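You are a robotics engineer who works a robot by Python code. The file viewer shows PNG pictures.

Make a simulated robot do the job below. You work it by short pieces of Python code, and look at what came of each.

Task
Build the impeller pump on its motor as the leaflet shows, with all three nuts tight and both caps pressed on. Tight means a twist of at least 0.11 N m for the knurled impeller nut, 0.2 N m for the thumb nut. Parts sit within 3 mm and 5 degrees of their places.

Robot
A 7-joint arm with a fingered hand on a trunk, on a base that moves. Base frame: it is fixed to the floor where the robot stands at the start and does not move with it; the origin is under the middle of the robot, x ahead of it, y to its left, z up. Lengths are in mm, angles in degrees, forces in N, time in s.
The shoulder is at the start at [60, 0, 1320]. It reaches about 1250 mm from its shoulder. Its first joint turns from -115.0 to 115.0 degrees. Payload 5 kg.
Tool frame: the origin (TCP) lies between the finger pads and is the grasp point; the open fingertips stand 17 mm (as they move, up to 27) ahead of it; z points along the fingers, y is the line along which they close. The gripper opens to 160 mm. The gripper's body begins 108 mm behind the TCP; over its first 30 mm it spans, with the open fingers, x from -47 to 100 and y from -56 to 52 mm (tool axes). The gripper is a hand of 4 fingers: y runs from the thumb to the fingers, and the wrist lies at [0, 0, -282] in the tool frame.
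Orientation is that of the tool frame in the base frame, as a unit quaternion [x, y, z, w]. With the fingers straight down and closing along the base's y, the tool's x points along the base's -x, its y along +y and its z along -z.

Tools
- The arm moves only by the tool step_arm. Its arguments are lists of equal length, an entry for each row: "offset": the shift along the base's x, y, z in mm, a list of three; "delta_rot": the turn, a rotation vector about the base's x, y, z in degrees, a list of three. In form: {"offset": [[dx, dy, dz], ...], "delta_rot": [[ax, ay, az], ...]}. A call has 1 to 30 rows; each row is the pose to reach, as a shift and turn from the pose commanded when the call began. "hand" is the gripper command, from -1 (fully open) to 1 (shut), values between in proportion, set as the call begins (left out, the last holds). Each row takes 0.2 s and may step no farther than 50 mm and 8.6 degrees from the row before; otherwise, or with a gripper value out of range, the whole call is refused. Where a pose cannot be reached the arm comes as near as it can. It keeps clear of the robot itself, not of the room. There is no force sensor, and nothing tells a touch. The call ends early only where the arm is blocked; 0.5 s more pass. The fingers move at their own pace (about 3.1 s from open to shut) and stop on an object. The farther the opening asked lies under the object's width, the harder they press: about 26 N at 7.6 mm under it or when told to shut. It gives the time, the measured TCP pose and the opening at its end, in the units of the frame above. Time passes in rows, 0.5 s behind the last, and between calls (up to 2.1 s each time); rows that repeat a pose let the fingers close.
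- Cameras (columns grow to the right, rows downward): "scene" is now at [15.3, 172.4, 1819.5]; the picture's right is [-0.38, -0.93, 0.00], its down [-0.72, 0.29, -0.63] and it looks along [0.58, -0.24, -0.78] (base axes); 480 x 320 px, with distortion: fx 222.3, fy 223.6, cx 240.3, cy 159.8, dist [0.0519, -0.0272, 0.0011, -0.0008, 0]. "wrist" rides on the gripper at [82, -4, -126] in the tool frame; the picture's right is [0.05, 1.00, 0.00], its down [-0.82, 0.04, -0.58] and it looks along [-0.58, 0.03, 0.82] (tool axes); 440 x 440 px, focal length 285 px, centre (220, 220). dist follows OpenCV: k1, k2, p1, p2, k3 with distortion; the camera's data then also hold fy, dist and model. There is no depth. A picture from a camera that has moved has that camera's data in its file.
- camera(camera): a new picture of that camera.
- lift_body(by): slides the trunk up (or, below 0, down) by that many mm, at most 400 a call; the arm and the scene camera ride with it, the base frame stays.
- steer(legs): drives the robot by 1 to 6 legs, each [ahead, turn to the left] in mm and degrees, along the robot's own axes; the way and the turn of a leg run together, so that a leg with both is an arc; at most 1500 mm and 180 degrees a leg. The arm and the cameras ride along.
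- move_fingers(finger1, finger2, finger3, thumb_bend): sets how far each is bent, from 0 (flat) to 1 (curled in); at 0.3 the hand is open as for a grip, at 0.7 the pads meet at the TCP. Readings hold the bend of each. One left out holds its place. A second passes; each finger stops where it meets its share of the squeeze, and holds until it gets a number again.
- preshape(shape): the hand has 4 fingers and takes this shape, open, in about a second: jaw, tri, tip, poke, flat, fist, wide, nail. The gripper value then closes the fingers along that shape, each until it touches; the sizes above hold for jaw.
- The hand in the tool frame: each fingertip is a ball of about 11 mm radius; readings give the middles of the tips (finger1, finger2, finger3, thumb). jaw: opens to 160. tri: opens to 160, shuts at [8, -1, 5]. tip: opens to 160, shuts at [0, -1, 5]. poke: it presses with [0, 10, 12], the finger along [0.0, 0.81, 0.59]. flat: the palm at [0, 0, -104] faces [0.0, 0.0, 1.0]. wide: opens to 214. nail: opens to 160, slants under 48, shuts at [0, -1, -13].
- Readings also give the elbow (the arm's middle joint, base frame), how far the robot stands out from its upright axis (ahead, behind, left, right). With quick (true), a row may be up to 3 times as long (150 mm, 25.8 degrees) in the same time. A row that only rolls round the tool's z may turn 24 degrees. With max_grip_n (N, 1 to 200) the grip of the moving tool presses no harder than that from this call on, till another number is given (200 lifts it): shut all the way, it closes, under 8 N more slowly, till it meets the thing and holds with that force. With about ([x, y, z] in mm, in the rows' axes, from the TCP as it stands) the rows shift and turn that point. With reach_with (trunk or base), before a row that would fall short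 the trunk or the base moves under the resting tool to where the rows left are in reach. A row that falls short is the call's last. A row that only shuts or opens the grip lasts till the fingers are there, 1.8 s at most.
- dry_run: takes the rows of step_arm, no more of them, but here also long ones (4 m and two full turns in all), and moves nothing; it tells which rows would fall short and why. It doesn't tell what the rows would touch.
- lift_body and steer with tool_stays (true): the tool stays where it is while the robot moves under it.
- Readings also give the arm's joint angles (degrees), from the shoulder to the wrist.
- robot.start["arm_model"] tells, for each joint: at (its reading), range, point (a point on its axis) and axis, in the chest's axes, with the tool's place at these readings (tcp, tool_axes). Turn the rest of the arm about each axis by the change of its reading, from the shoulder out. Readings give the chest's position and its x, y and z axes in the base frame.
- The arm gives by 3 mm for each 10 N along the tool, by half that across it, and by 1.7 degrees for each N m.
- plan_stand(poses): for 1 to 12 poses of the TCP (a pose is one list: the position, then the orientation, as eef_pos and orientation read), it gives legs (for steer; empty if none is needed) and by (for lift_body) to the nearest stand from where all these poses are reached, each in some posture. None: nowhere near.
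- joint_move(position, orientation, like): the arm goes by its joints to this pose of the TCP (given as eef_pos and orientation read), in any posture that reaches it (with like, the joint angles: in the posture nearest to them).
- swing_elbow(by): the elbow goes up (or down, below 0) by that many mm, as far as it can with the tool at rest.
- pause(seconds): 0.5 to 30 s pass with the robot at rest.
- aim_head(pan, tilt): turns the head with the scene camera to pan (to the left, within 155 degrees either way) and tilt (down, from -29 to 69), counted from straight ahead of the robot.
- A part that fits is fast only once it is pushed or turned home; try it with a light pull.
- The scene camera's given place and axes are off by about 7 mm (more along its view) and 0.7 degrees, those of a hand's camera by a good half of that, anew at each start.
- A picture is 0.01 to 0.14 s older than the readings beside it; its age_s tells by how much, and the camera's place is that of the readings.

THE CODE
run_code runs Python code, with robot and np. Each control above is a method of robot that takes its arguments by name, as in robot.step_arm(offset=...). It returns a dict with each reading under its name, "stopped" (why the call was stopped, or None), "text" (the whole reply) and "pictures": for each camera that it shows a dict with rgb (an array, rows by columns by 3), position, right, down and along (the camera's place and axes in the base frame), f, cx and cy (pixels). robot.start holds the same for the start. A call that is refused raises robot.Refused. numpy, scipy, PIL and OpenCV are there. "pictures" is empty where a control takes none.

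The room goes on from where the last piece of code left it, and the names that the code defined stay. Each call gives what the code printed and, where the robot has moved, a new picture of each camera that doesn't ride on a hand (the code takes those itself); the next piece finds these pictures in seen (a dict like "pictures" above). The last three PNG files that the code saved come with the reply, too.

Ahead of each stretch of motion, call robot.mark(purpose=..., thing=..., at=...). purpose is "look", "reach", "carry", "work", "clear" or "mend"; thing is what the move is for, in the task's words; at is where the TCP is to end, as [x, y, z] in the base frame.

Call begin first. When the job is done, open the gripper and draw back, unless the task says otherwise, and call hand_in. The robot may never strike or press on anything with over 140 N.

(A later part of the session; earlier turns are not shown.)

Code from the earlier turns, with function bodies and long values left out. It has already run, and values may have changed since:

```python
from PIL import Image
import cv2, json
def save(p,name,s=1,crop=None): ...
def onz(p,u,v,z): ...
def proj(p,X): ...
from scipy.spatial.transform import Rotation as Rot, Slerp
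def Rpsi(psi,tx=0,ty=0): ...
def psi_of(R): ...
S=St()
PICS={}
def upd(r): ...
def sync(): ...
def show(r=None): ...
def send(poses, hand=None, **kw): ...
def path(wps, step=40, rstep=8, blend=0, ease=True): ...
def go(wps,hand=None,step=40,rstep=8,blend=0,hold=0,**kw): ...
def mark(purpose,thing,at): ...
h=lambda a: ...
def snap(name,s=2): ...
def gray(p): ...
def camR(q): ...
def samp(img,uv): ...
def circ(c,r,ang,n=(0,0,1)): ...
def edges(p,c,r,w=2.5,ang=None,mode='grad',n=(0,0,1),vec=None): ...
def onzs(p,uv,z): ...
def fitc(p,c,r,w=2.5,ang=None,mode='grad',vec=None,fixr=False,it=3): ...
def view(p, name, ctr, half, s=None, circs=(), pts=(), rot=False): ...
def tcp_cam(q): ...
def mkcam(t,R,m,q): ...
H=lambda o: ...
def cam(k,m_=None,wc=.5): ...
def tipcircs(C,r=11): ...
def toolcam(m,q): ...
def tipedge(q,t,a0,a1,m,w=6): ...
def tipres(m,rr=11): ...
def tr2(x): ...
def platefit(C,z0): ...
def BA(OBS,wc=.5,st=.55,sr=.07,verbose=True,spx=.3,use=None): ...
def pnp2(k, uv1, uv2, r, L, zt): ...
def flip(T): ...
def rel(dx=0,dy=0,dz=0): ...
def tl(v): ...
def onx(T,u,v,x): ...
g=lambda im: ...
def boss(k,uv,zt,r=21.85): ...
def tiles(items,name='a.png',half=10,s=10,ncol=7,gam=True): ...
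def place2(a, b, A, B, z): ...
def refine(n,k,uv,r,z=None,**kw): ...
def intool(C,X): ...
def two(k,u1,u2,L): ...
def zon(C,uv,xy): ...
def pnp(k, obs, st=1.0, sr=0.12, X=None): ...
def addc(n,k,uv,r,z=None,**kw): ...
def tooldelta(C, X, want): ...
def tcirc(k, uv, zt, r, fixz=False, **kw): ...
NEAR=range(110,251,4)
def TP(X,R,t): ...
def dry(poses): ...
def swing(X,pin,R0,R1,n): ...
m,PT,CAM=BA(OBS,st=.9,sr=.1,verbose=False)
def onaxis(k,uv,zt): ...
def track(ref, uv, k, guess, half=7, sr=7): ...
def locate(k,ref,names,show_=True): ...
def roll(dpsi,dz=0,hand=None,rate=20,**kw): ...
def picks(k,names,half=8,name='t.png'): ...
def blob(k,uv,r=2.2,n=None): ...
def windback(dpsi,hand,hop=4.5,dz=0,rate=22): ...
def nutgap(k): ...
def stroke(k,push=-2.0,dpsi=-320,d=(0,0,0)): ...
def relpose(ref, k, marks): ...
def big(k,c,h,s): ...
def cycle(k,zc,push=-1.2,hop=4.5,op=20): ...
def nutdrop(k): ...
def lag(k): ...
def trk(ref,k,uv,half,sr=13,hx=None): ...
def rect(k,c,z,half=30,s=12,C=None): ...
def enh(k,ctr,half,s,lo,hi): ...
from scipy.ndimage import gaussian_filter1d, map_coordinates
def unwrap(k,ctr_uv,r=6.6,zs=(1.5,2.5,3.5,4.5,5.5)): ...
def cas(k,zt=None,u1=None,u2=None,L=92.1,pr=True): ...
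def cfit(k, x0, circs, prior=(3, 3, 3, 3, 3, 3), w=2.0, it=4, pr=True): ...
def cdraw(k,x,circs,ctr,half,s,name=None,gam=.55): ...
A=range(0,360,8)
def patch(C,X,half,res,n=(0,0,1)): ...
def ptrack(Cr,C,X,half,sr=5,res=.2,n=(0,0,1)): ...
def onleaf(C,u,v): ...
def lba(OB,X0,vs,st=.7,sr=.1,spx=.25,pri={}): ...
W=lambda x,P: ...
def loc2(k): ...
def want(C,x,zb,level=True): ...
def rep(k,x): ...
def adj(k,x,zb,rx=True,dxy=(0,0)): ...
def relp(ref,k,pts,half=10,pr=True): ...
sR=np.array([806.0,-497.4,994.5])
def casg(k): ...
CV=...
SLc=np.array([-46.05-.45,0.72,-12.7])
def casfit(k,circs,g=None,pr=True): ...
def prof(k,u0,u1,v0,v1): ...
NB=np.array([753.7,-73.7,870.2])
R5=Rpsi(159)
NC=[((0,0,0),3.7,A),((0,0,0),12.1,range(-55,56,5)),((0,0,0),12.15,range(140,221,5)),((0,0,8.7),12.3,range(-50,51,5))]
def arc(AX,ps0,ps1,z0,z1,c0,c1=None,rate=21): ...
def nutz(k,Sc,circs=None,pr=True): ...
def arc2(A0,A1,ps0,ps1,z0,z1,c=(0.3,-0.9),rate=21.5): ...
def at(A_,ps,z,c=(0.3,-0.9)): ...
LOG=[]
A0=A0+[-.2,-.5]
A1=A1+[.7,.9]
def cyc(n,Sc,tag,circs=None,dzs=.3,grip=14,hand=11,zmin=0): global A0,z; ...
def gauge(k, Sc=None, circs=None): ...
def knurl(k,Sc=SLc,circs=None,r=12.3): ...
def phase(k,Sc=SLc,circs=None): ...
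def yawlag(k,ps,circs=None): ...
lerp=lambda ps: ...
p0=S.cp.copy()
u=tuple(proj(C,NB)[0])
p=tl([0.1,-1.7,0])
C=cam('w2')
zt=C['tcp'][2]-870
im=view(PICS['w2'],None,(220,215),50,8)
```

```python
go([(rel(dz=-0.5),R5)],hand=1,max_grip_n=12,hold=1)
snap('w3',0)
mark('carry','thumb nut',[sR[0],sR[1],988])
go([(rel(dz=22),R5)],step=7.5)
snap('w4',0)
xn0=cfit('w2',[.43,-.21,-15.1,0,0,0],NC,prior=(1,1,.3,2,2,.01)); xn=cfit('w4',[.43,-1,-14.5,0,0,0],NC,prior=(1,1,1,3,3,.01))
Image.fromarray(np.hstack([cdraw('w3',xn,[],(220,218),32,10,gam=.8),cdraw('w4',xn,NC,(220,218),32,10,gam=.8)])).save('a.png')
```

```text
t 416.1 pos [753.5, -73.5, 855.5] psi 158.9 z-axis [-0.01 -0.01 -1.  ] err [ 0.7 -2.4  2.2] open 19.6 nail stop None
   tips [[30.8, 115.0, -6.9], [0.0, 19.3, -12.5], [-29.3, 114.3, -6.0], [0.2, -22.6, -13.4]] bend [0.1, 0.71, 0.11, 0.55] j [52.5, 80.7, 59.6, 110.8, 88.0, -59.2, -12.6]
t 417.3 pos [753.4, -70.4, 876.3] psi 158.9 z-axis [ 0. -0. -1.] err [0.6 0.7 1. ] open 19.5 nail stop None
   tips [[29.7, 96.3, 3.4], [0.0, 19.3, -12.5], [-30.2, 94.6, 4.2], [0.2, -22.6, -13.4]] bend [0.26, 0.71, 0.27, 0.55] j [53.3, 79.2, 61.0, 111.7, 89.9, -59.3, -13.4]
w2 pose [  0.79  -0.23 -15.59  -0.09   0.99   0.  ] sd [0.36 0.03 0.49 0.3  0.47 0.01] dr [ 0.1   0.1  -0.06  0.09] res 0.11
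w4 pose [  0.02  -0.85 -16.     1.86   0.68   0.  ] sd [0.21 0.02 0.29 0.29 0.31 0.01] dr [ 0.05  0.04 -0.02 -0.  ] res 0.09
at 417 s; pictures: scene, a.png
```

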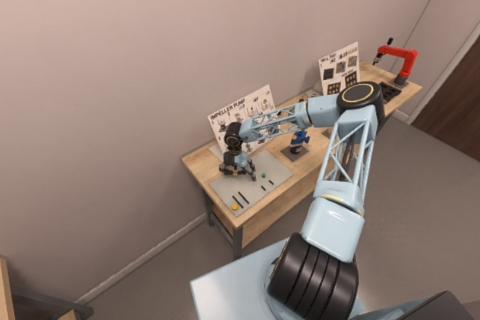

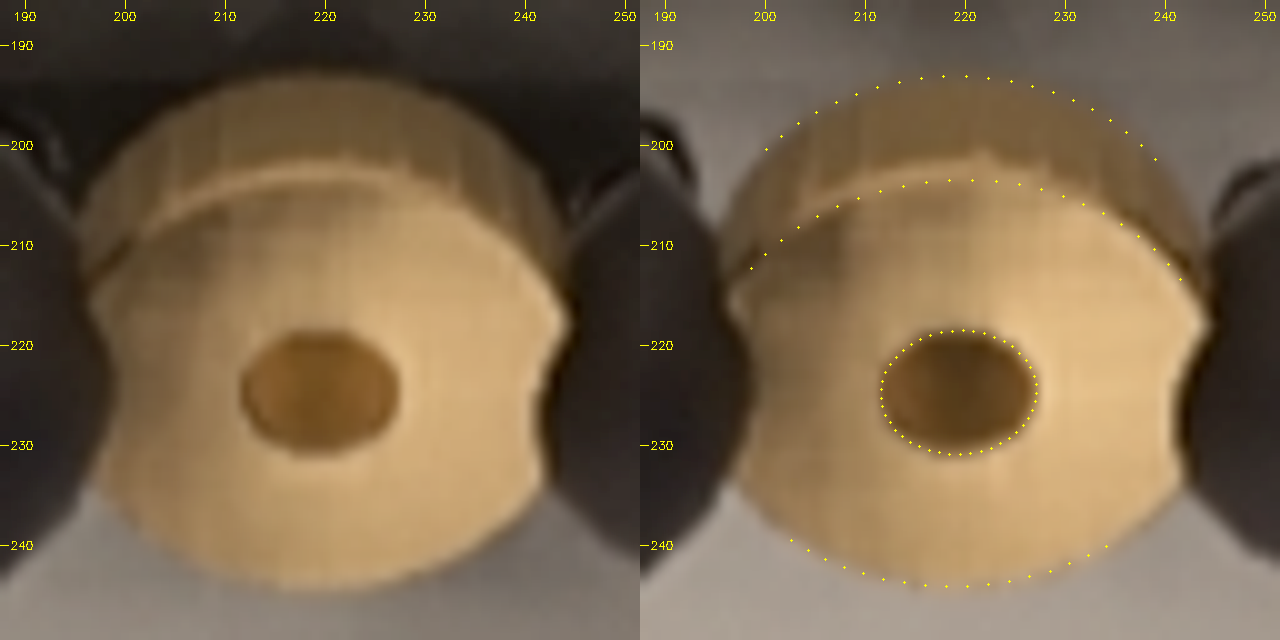

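```python
tgt=np.array([805.0,-497.0,0])-R5.apply([-.3,-1.3,0])*[1,1,0]-[1.3,-1.0,0]
go([(np.array([756,-105,930]),R5),(np.array([778,-350,1028]),R5),(np.array([tgt[0],tgt[1],1028]),R5),(np.array([tgt[0],tgt[1],1011.5]),R5)],blend=14,step=30)
snap('w5'); xn=cfit('w5',xn,NC,prior=(1,1,1,3,3,.01))
cdraw('w5',xn,NC,(220,200),45,10,'a.png',gam=.7);
```

```text
STOPPED t: 420.4
eef_pos: [766.0, -343.3, 1019.5]
orientation: [0.971, -0.234, -0.042, -0.031]
opening: 19.5
shape: nail
bend: [0.29, 0.71, 0.27, 0.55]
fingertips: [[29.7, 92.1, 6.2], [0.0, 19.3, -12.5], [-30.2, 94.6, 5.8], [0.2, -22.6, -13.4]]
joint angles: [72.5, 73.1, 70.1, 94.7, 112.0, -72.1, -48.7]
elbow: [353.2, -450.1, 1447.9]
joints allow a turn about the tool's z of: [250.0, -120.0]
trunk travel left (down, up): [-673.0, 317.0]
robot x, y, heading: [108.9, -1.7, -0.1]
stands out: [768.0, 310.0, 350.0, 534.0]
chest position: [111.3, -0.9, 1318.3]
chest axes: [[1.0, -0.0006, -0.001], [0.0006, 1.0, 0.0004], [0.001, -0.0004, 1.0]]
head pan, tilt: [-22.2, 51.0]
stopped in row 14: the arm was blocked; the commanded pose is now the measured one
t 420.4 pos [766.0, -343.3, 1019.5] psi 153.0 z-axis [-0.07  0.08 -0.99] err [0. 0. 0.] open 19.5 nail stop stopped in row 14: the arm was blocked; the commanded pose is now the measured one
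   tips [[29.7, 92.1, 6.2], [0.0, 19.3, -12.5], [-30.2, 94.6, 5.8], [0.2, -22.6, -13.4]] bend [0.29, 0.71, 0.27, 0.55] j [72.5, 73.1, 70.1, 94.7, 112.0, -72.1, -48.7]
w5 pose [  0.29  -0.89 -16.15   0.49  -0.62   0.  ] sd [0.22 0.02 0.31 0.23 0.33 0.01] dr [-0.09  0.04  0.04 -0.02] res 0.12
at 420 s; pictures: scene, w_w5.png, a.png
```

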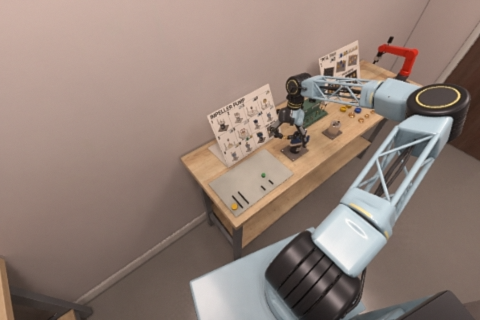

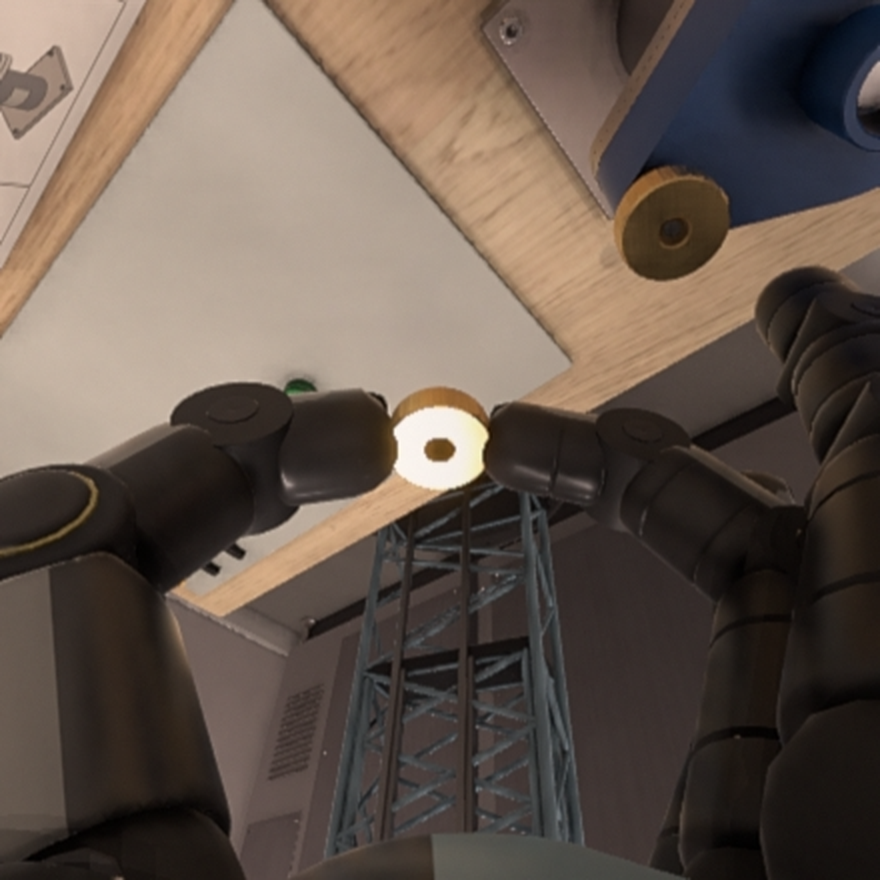

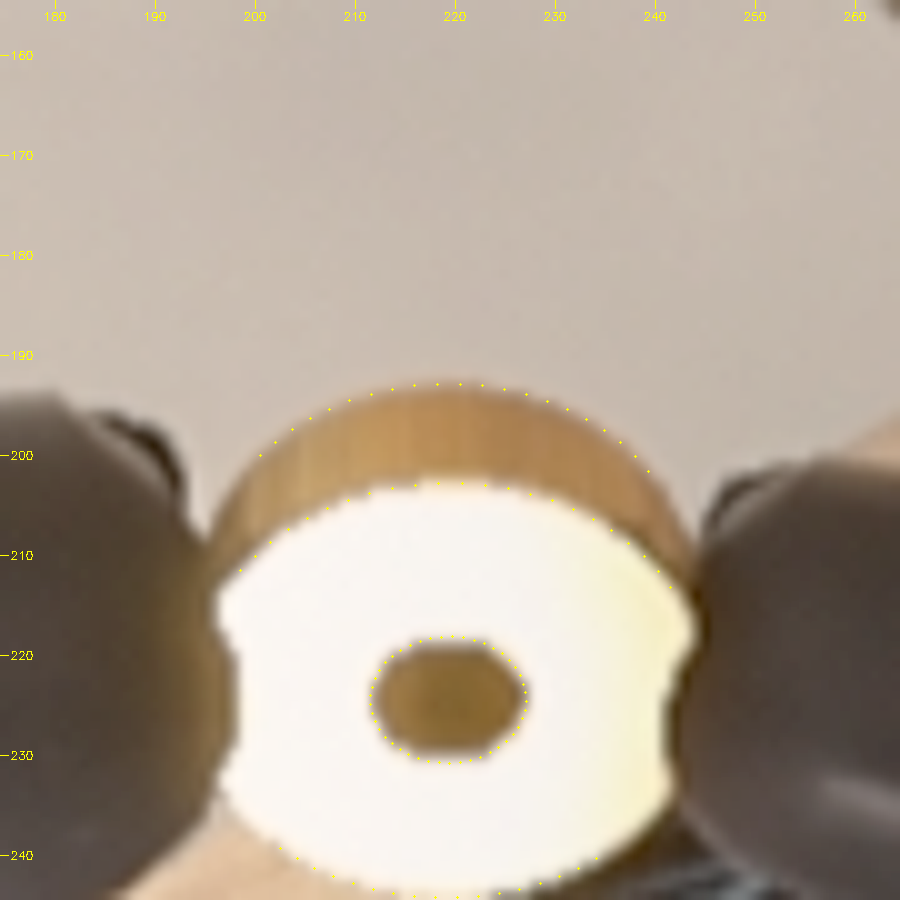

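```python
print(S.cp,S.p,psi_of(S.cR))
for t in S.r['fingertips']: print(np.round(S.p+S.R.apply(t),1))
for l in S.log[-3:]: print(np.round(l[0],1),np.round(l[2],1),l[4])
C=cam('w5'); print('nut L seen at',onz(C,337.5,116,997.4),'screw',onz(C,255.5,15.5,860.5),PT['bs'])
im=Image.fromarray(np.asarray(seen['scene']['rgb']).astype(np.uint8)).crop((255,70,345,170)).resize((900,1000),Image.BICUBIC); im.save('a.png')
ps=path.__call__ if False else None
```

```text
[ 766.  -343.3 1019.5] [ 766.  -343.3 1019.5] 153.01377971935625
[ 749.8 -438.1 1006.7]
[ 758.  -361.4 1031.1]
[ 695.6 -413.3 1012.8]
[ 777.4 -324.4 1033.7]
[752.8 -71.1 853.3] [753.5 -73.5 855.5] 416.1
[752.8 -71.1 875.3] [753.4 -70.4 876.3] 417.3
[ 803.5 -497.3 1011.5] [ 766.  -343.3 1019.5] 420.4
nut L seen at [ 779.65 -410.92  997.4 ] screw [ 818.64 -390.36  860.5 ] [ 817.59 -387.91  860.51]
at 420 s; pictures: a.png
```

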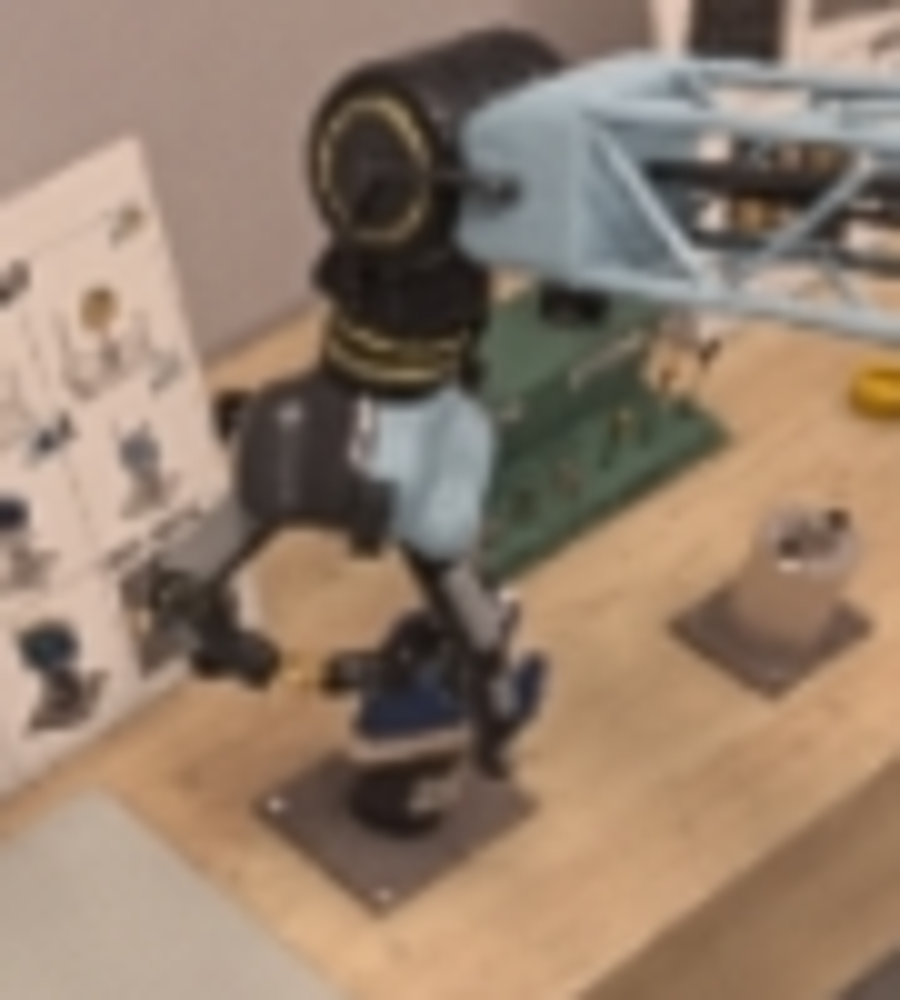

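```python
def obst():
    # pump as vertical cylinders (x,y,r,top)
    O=[(793,-453.4,12,1002),(755,-481,9.5,994),(780,-409.2,12.5,998),(805.5,-497.6,12.5,1003),(793,-453.4,30,982),(786.5,-431,20,982),(799.3,-475.5,20,982)]
    return O+EXTRA
EXTRA=[]
def clear(poses,pr=True,skip=()):
    worst=(1e9,)
    prev=(S.cp,S.cR)
    for p,R in poses:
        sl=Slerp([0,1],Rot.concatenate([prev[1],R]))
        for t in np.linspace(0,1,6):
            pp=prev[0]*(1-t)+np.array(p)*t; RR=sl([t])[0]
            B=[((sx*30,y,z),11) for sx in(1,-1) for y,z in[(93,6),(108,-2),(124,-14)]]+[((0,43,-23),12),((0,-45,-25),14)]+([] if 'tips' in skip else [((0,20,-11),12),((0,-22,-13),13),((0,0,0),12)])
            for b,r in B:
                q=pp+RR.apply(b)
                for i,(x,y,ro,top) in enumerate(obst()):
                    dh=max(np.hypot(q[0]-x,q[1]-y)-ro,0); d=np.hypot(dh,max(q[2]-top,0))-r
                    if d<worst[0]: worst=(round(d,1),b,i,np.round(pp))
        prev=(np.array(p),R)
    if pr: print('least clearance',worst)
    return worst[0]
mark('mend','thumb nut',[tgt[0],tgt[1],1011.5])
wp=[(rel(dz=13),S.cR),(np.array([780,-385,1036]),R5),(np.array([tgt[0],tgt[1],1030]),R5),(np.array([tgt[0],tgt[1],1011.5]),R5)]
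ps=path(wp,24,5,8); 
if clear(ps,skip=('tips',))>1.5:
    send(ps); show(); S.psi=159
    mark('carry','thumb nut',[sR[0],sR[1],988])
    snap('w6'); xn=cfit('w6',xn,NC,prior=(1,1,1,3,3,.01))
    cdraw('w6',xn,NC,(220,200),45,10,'a.png',gam=.7);
```

```text
least clearance (np.float64(18.0), (30, 108, -2), 1, array([ 766., -343., 1020.]))
t 422.6 pos [802.8, -494.9, 1013.3] psi 161.0 z-axis [ 0.02 -0.02 -1.  ] err [-0.7  2.4  1.8] open 19.1 nail stop None
   tips [[29.5, 94.6, 5.5], [0.0, 19.3, -12.5], [-30.2, 94.6, 5.8], [-0.3, -22.9, -14.5]] bend [0.28, 0.71, 0.27, 0.55] j [72.8, 76.6, 69.1, 78.9, 106.5, -71.6, -69.7]
w6 pose [  0.55  -0.9  -16.35   0.85  -0.     0.  ] sd [0.21 0.02 0.29 0.27 0.3  0.01] dr [-0.02 -0.07  0.03  0.01] res 0.10
at 423 s; pictures: scene, w_w6.png, a.png
```

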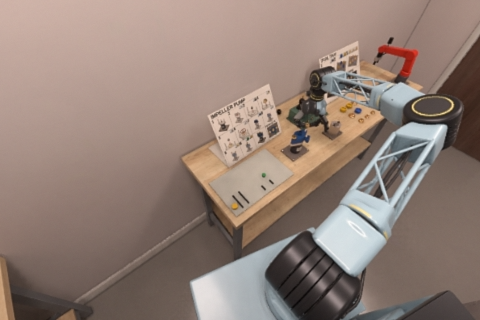

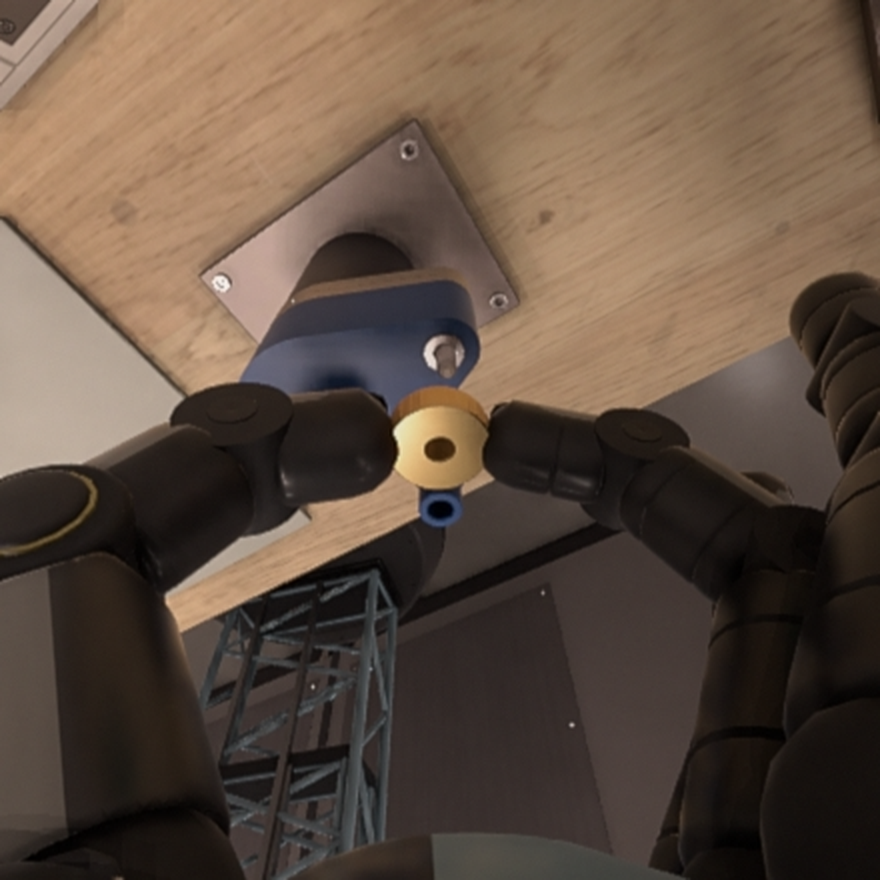

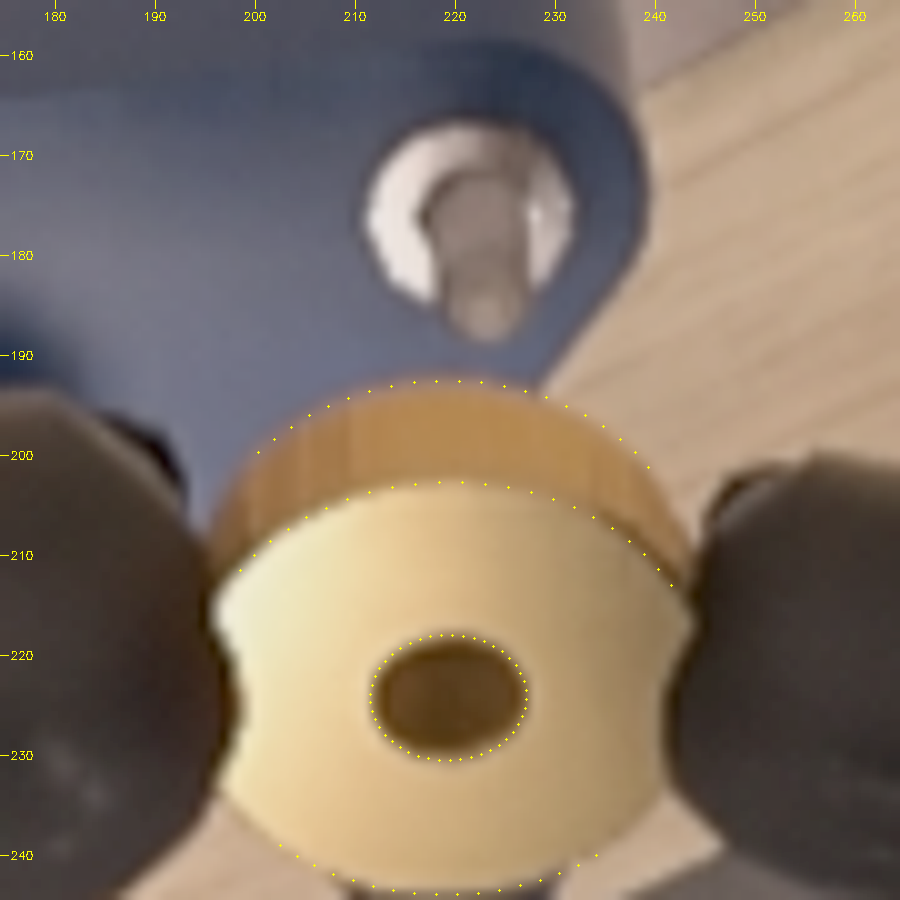

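```python
C=cam('w6'); print(C['tcp'],np.round(np.degrees((C['R']*R5.inv()).as_rotvec()),2))
S.cR=C['R']; S.cp=C['tcp']-[1.0,-0.5,1.3]
CR=[((46.05,0,0),10.5,range(-70,71,5)),((46.05,0,0),10.5,range(-66,71,5)),((15.97,44.33,-12),4.62,A),((16.1,43.93,-12),7.33,range(60,250,8)),((0,0,0),29.43,range(-108,-71,3))]
xr=casfit('w6',CR); zs=W(xr,[46.05,0,-12.7])[2]
stp=onaxis('w6',(223.3,185.6),zs); print('stud direct',stp,'in casing frame',Rot.from_rotvec(np.radians(xr[3:])).inv().apply(stp-xr[:3]))
cdraw('w6',xr,CR+[((46.05,0,-12.7),1.92,A),((46.05,0,-1.6),6,A)],(200,205),70,7,'a.png',gam=.7);
```

```text
[ 802.76 -495.44 1013.3 ] [-1.33 -1.07  1.99]
w6 pose [-23.84 -36.69  30.59   0.13  -1.76  54.9 ] sd [0.09 0.02 0.11 0.05 0.05 0.05] dr [-0.05 -0.05 -0.24  0.27  0.09] res 0.13
stud direct [ 2.06  1.29 19.15] in casing frame [ 45.65   0.79 -12.68]
at 423 s; pictures: a.png
```

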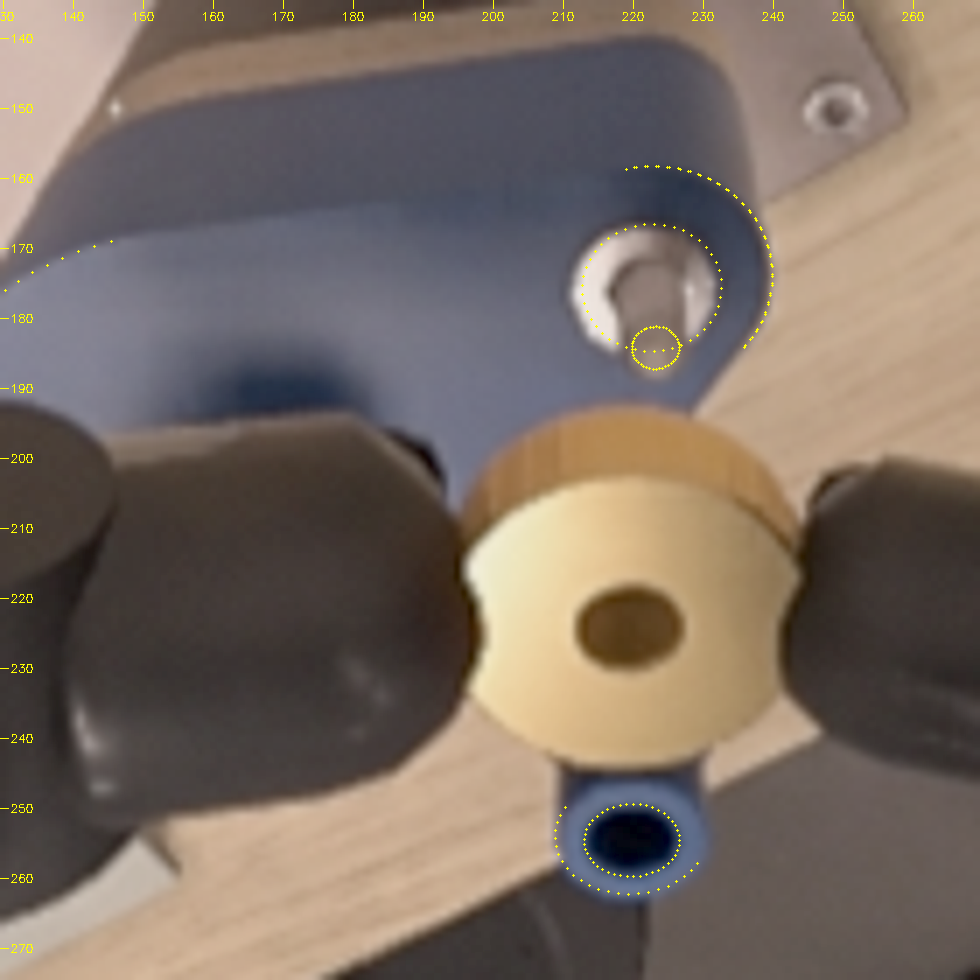

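```python
SRc=np.array([45.65,.79,-12.7]); nb=np.array([.15,-1.1,-2.1])
sw=C['tcp']+C['R'].apply(stp); print(sw)
des=sw+[0,0,3.2]-R5.apply(nb); p=S.cp+des-C['tcp']
go([(p+[0,0,6],R5),(p,R5)],step=6,rstep=1.5)
snap('w7',0); xn=cfit('w7',xn,NC,prior=(1,1,1,3,3,.01)); xr=casfit('w7',CR); print('stud',np.round(W(xr,SRc),2),'nut',np.round(W(xn,[0,0,13.7])+[-.35,0,.5],2))
cdraw('w7',xr,CR+[(SRc*[1,1,0]+[0,0,-1.6],6,A)],(200,215),70,7,'a.png',gam=.7);
```

```text
[ 804.65 -497.77  994.23]
t 423.8 pos [804.2, -499.3, 993.8] psi 159.3 z-axis [ 0.  0. -1.] err [ 1.1 -1.1 -0.2] open 19.0 nail stop None
   tips [[29.5, 94.6, 5.5], [0.0, 19.3, -12.5], [-30.2, 94.6, 5.8], [-0.3, -22.9, -14.5]] bend [0.28, 0.71, 0.27, 0.55] j [71.9, 78.3, 68.4, 76.2, 107.4, -72.3, -69.8]
w7 pose [  0.92  -1.   -16.89   1.23   0.05   0.  ] sd [0.23 0.02 0.32 0.25 0.31 0.01] dr [-0.04 -0.11  0.04  0.02] res 0.13
w7 pose [-27.47 -38.48  13.84  -0.2    0.09  53.07] sd [0.11 0.02 0.11 0.05 0.05 0.05] dr [-0.05 -0.05 -0.21  0.3   0.1 ] res 0.14
stud [-0.67 -1.56  1.01] nut [ 0.58 -1.29 -2.69]
at 424 s; pictures: scene, a.png
```

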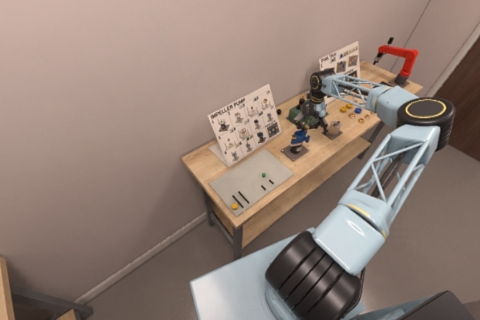

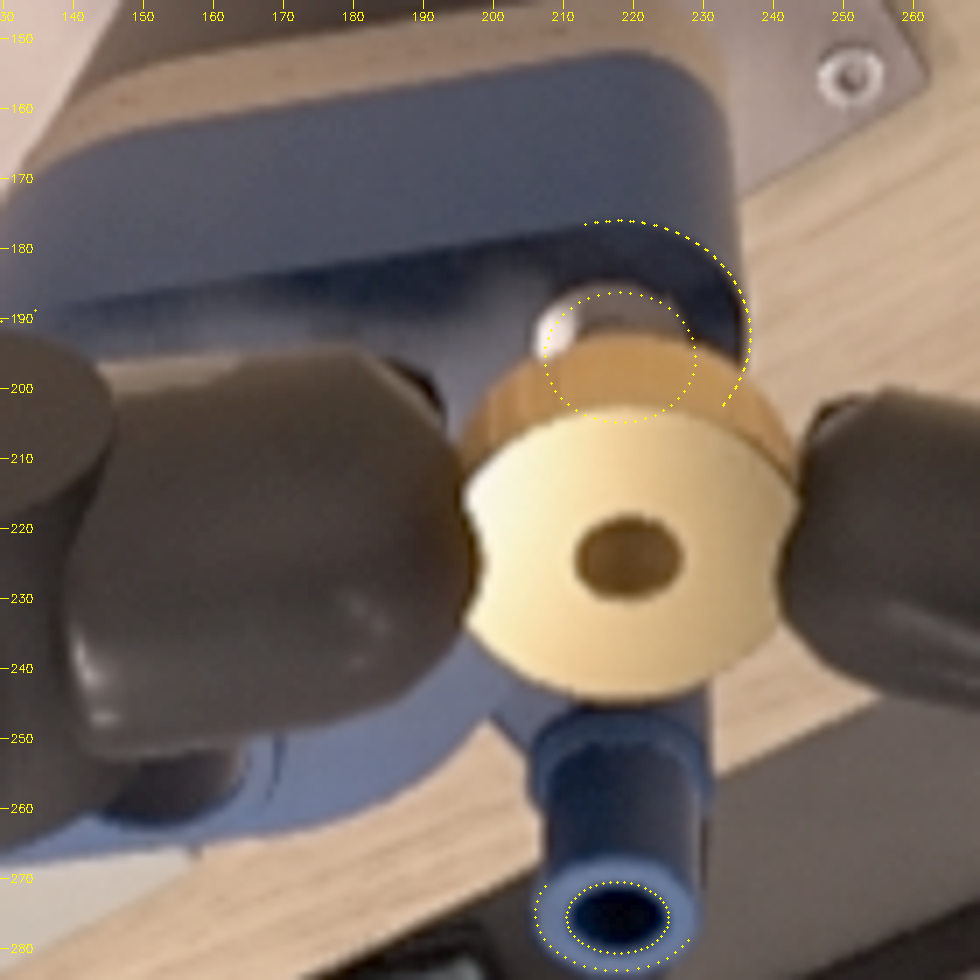

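```python
p=tl([-.4,-.3,0])
go([(np.array([p[0],p[1],p[2]-1.8]),R5),(np.array([p[0],p[1],p[2]-9.5]),R5)],step=2)
snap('w8',0); xn=cfit('w8',xn,NC,prior=(1,1,1,3,3,.01)); xr=casfit('w8',CR); print('stud',np.round(W(xr,SRc),2),'nut',np.round(W(xn,[0,0,13.7])+[-.35,0,.5],2)); nutz('w8',SRc,CR)
cdraw('w8',xr,CR,(200,225),70,7,'a.png',gam=.7);
```

```text
t 425.3 pos [803.1, -498.4, 985.3] psi 158.8 z-axis [ 0. -0. -1.] err [ 0.2 -0.6  0.8] open 19.2 nail stop None
   tips [[29.5, 94.6, 5.5], [0.7, 17.6, -12.7], [-30.2, 94.6, 5.8], [0.3, -24.0, -13.7]] bend [0.28, 0.72, 0.27, 0.55] j [71.7, 78.8, 67.9, 76.2, 107.0, -71.7, -69.1]
w8 pose [  1.33  -1.31 -17.23  -0.83   0.42   0.  ] sd [0.36 0.02 0.49 0.26 0.37 0.01] dr [-0.06 -0.04  0.    0.12] res 0.11
w8 pose [-27.71 -37.66   4.5   -0.12  -0.03  52.65] sd [0.09 0.02 0.1  0.05 0.05 0.04] dr [ 0.01  0.01 -0.27  0.47  0.03] res 0.16
stud [-0.62 -0.9  -8.22] nut [ 1.08 -1.11 -3.03]
w8 stud in tool [-0.62 -0.9  -8.22] nut top 6.35 above stud, tool z -14.57, dy -0.29, r 3.72
at 425 s; pictures: scene, a.png
```

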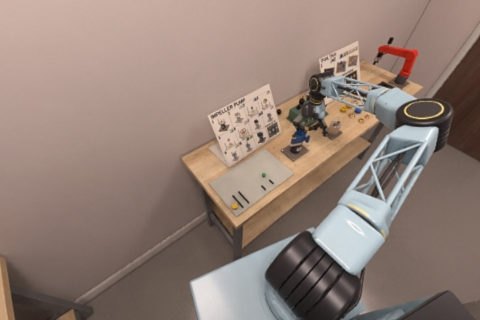

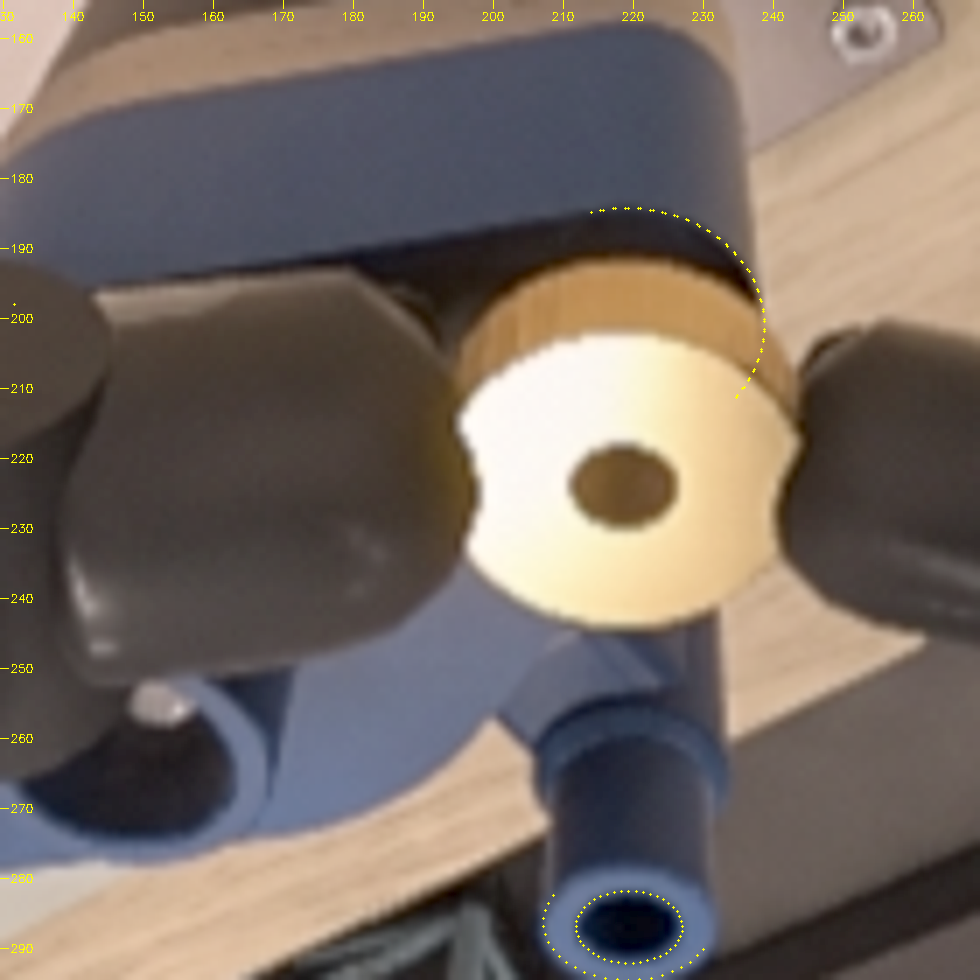

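```python
cb=(0.2,-1.1); A0L,A1L=A0.copy(),A1.copy()
A0=tl([cb[0],cb[1],0])[:2]; A1=A0+(A1L-A0L); print(A0L,A1L,A0,A1)
mark('work','thumb nut',[sR[0],sR[1],990])
send(arc2(A0,lerp(96),159,96,S.cp[2],S.cp[2]-1.5,c=cb,rate=16)); show()
snap('w9',0)
send([(S.cp.copy(),S.cR)]+arc2(lerp(96),A0,96,159,S.cp[2],994.3,c=(0.3,-.9),rate=8),hand=H(31),max_grip_n=200); S.psi=159; show()
snap('x0',1); nutz('x0',SRc,CR); xr=casfit('x0',CR)
cdraw('x0',xr,CR,(200,215),70,7,'a.png',gam=.7); save(PICS['w9'],'b.png',2)
```

```text
[ 778.62 -408.41] [ 779.42 -409.01] [ 803.43 -496.86] [ 804.23 -497.46]
t 426.8 pos [803.1, -496.8, 986.2] psi 95.5 z-axis [-0.  0. -1.] err [0.3 0.3 3.2] open 19.6 nail stop None
   tips [[29.5, 94.6, 5.5], [0.7, 17.6, -12.7], [-30.2, 94.6, 5.8], [-0.1, -23.5, -15.0]] bend [0.28, 0.72, 0.27, 0.54] j [70.1, 75.6, 62.7, 76.3, 112.0, -68.1, -7.0]
t 430.3 pos [803.5, -497.7, 995.5] psi 158.8 z-axis [ 0.    0.01 -1.  ] err [ 0.7 -0.1  1.2] open 30.7 nail stop None
   tips [[29.8, 124.5, -15.0], [0.2, 26.5, -11.6], [-29.7, 125.5, -14.9], [-0.1, -28.0, -13.9]] bend [0.01, 0.67, 0.02, 0.52] j [71.8, 78.3, 68.3, 76.2, 107.7, -72.4, -69.5]
x0 stud in tool [ 0.24 -0.8   1.02] nut top 6.15 above stud, tool z -5.12, dy -0.31, r 3.69
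x0 pose [-26.73 -37.54  14.02  -0.27   0.29  52.74] sd [0.09 0.02 0.11 0.05 0.05 0.04] dr [-0.01 -0.02 -0.23  0.33  0.04] res 0.16
at 430 s; pictures: scene, w_x0.png, a.png, b.png
```

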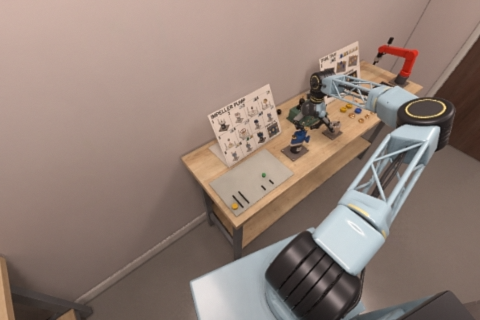

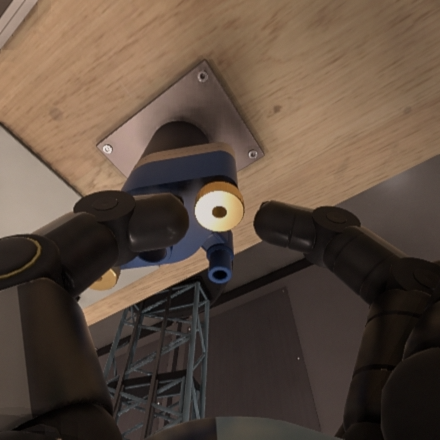

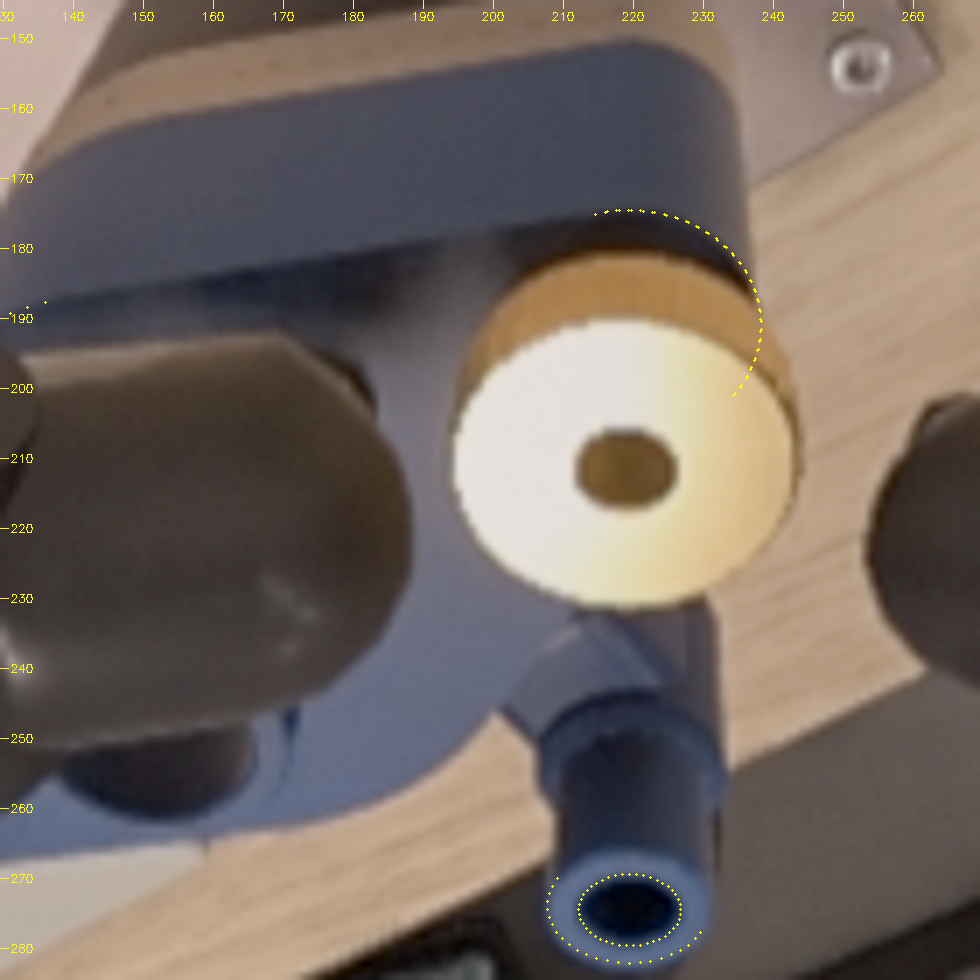

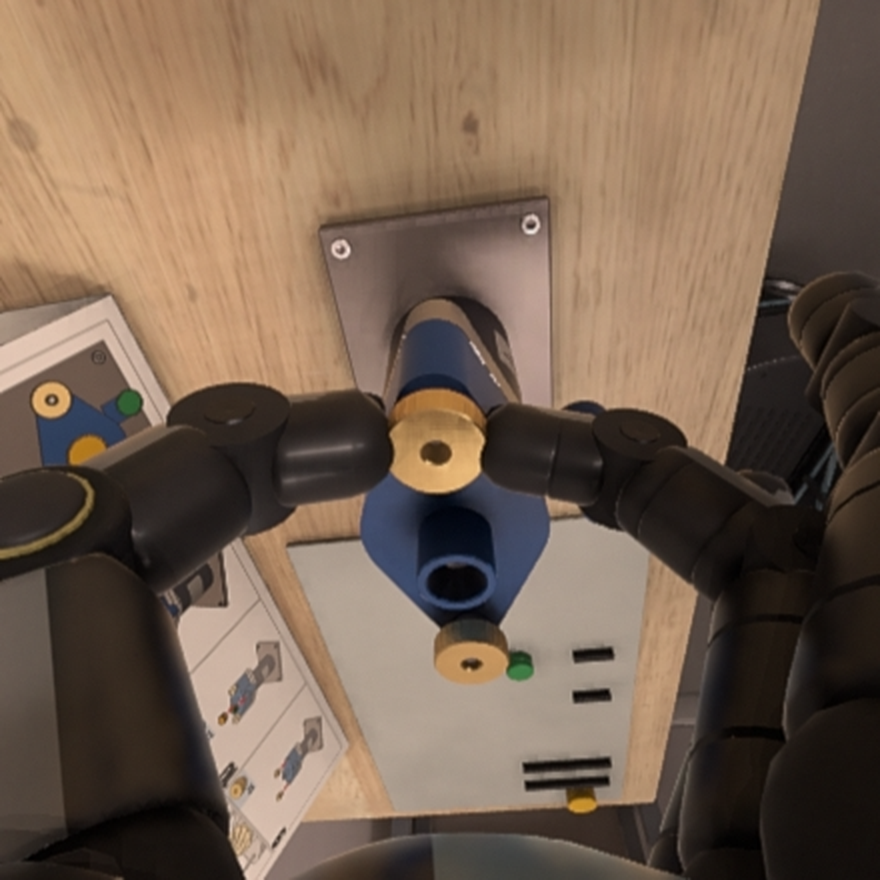

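```python
def hole(k,zt=-6.3):
    T=toolcam(m,PICS[k]); img=np.asarray(PICS[k]['rgb']).astype(float); G=np.sqrt(sum((cv2.Sobel(cv2.GaussianBlur(img,(0,0),.8),-1,*d)**2).sum(2) for d in[(1,0),(0,1)]))
    an=np.radians(np.r_[np.arange(70,291,10)]); an2=np.radians(np.arange(140,221,8)); best=None
    for dx in np.arange(-5,5,.25):
        for dy in np.arange(-4,2.5,.25):
            P=np.vstack([np.stack([3.65*np.cos(an),3.65*np.sin(an),0*an],1),np.stack([12.15*np.cos(an2),12.15*np.sin(an2),0*an2],1)])+[dx,dy,zt]
            u=proj(T,P); v=np.sqrt(map_coordinates(G,[u[:,1],u[:,0]],order=1)).mean()
            if best is None or v>best[0]: best=(v,dx,dy)
    return np.array([best[1],best[2],zt])
def gauge2(k,zt=-6.3):
    a=np.asarray(PICS[k]['rgb']).astype(float)[...,2]; u=proj(toolcam(m,PICS[k]),hole(k,zt))[0]
    vs=np.arange(-7,9,.1); p=np.mean([map_coordinates(a,[u[1]+vs,np.full_like(vs,u[0]+d)],order=1) for d in (-1.5,-.75,0,.75,1.5)],0)
    hi=p[-8:].mean(); lo=p.min(); return round(float(np.sum(p<(hi+lo)/2)*.1),1)
print([gauge2(k) for k in ['t7','t9']+[l[0] for l in LOG]], hole('x0'),gauge2('x0'))
LOG2=[]
def cyc2(n,dzs=.3,grip=14,hand=11):
    for i in range(n):
        z=S.cp[2]; z1=z-dzs
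        send([(S.cp.copy(),S.cR)]+arc2(A0,A1,159,53,z,z1),hand=H(hand),max_grip_n=grip); e=np.round(S.p-S.cp,1); o=S.r['opening']
        if S.r['stopped']: break
        k='y%d'%len(LOG2); snap(k+'g',0); h1=hole(k+'g')
        send([(S.cp.copy(),S.cR)]+arc2(A1,A0,53,159,z1,z1),hand=H(27),max_grip_n=200)
        if S.r['stopped']: break
        snap(k,0); h=hole(k); LOG2.append(k)
        print(k,'t %.0f z %.1f'%(S.r['t'],z1),'| end: err',e,'open',o,'nut',h1[:2],'| back: nut',h[:2],'gauge',gauge2(k))
        if np.abs(h[:2]-[.3,-.9]).max()>2 or np.abs(h1[:2]-[.3,-.9]).max()>3.6: print('off'); break
    S.psi=159
cyc2(3,dzs=.45)
im=np.hstack([view(PICS[k],None,(220,210),36,5) for k in LOG2[-3:]]+[view(PICS[LOG2[-1]+'g'],None,(220,210),36,5)]); Image.fromarray((255*(im/255.)**.8).astype(np.uint8)).save('a.png')
save(PICS[LOG2[-1]+'g'],'b.png',2)
```

```text
[11.4, 11.2, 8.9, 8.3, 7.6, 7.3, 7.2, 7.0, 6.6, 6.2, 5.8, 5.6, 5.3, 5.1, 4.5, 4.6, 4.4] [ 1.   -1.25 -6.3 ] 11.3
y0 t 436 z 993.8 | end: err [1.7 0.9 1.4] open 16.8 nut [ 1.5  -1.25] | back: nut [ 1.25 -1.  ] gauge 11.4
y1 t 441 z 993.4 | end: err [2.  1.1 2.8] open 16.1 nut [ 1.75 -1.  ] | back: nut [ 0.25 -1.  ] gauge 10.9
y2 t 446 z 992.9 | end: err [2.  0.5 2.5] open 17.9 nut [ 1.25 -1.  ] | back: nut [ 1.5  -0.75] gauge 8.4
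at 446 s; pictures: scene, a.png, b.png
```

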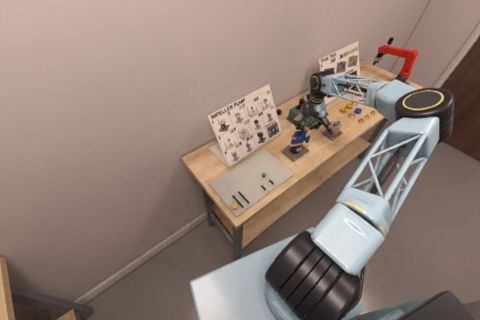

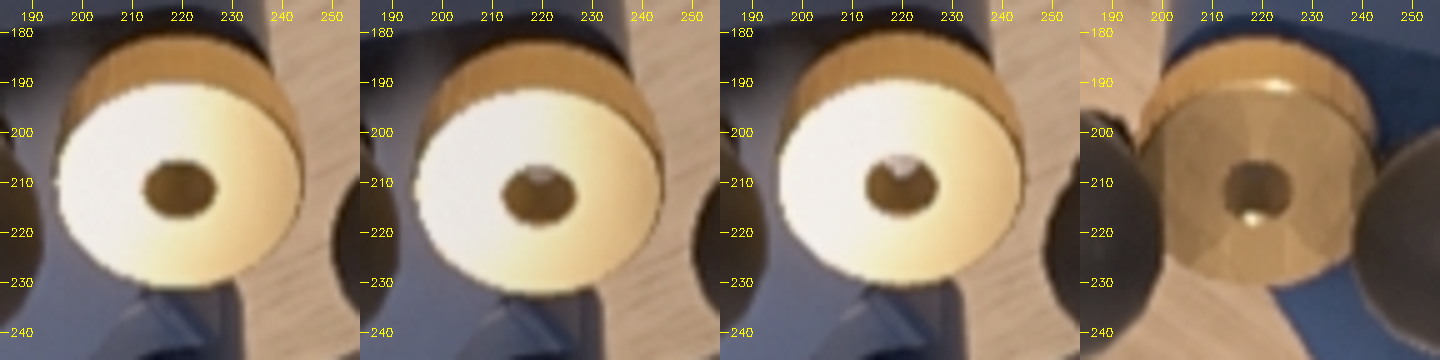

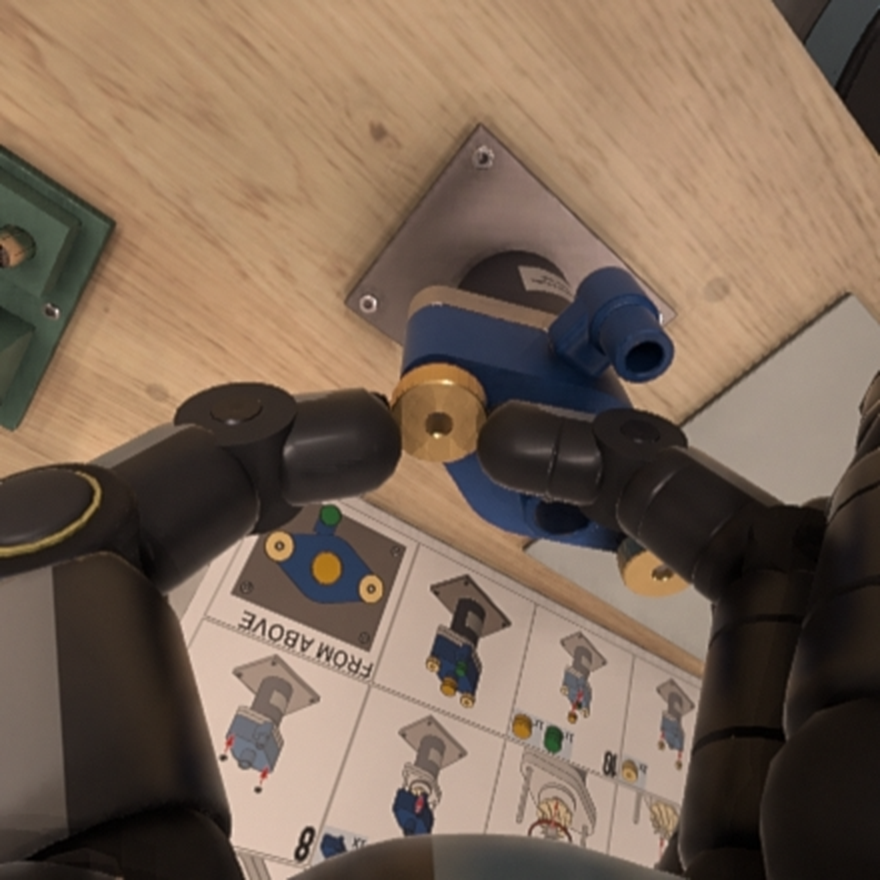

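```python
A0=A0+[.45,-.2]; A1=A1+[-.25,-.35]
cyc2(10,dzs=.3)
im=np.hstack([view(PICS[k],None,(220,212),16,8) for k in LOG2[-6:]]); Image.fromarray((255*(im/255.)**.8).astype(np.uint8)).save('a.png')
```

```text
y3 t 451 z 992.6 | end: err [2.7 0.5 2. ] open 18.8 nut [ 0.75 -0.5 ] | back: nut [ 0.75 -0.25] gauge 8.4
y4 t 456 z 992.3 | end: err [2.1 1.4 2.9] open 17.8 nut [ 0.25 -1.  ] | back: nut [-0.25 -1.  ] gauge 7.5
y5 t 462 z 992.0 | end: err [3.1 0.6 1.9] open 17.9 nut [ 0.5  -0.75] | back: nut [ 1.25 -1.25] gauge 7.3
y6 t 467 z 991.8 | end: err [3.7 1.6 0.5] open 18.0 nut [ 1.75 -1.  ] | back: nut [-0.5 -1.5] gauge 6.8
y7 t 472 z 991.5 | end: err [1.5 1.5 2.4] open 18.1 nut [ 0.5 -1.5] | back: nut [ 0.25 -0.5 ] gauge 6.6
y8 t 478 z 991.2 | end: err [0.6 1.2 2.9] open 17.3 nut [ 0.5 -1. ] | back: nut [ 0.25 -1.25] gauge 6.2
y9 t 483 z 990.9 | end: err [ 1.5 -0.4  1.7] open 18.3 nut [-0.25 -0.75] | back: nut [ 1.25 -1.25] gauge 6.1
y10 t 488 z 990.6 | end: err [1.7 1.4 0.6] open 16.6 nut [ 2. -1.] | back: nut [ 0.   -1.25] gauge 5.8
y11 t 494 z 990.3 | end: err [2.9 0.9 2.3] open 17.6 nut [ 0.5  -0.75] | back: nut [ 0.25 -0.5 ] gauge 5.4
y12 t 499 z 990.0 | end: err [2.7 0.3 1.8] open 17.6 nut [ 0.   -0.75] | back: nut [-0.25 -0.5 ] gauge 5.0
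at 499 s; pictures: scene, a.png
```

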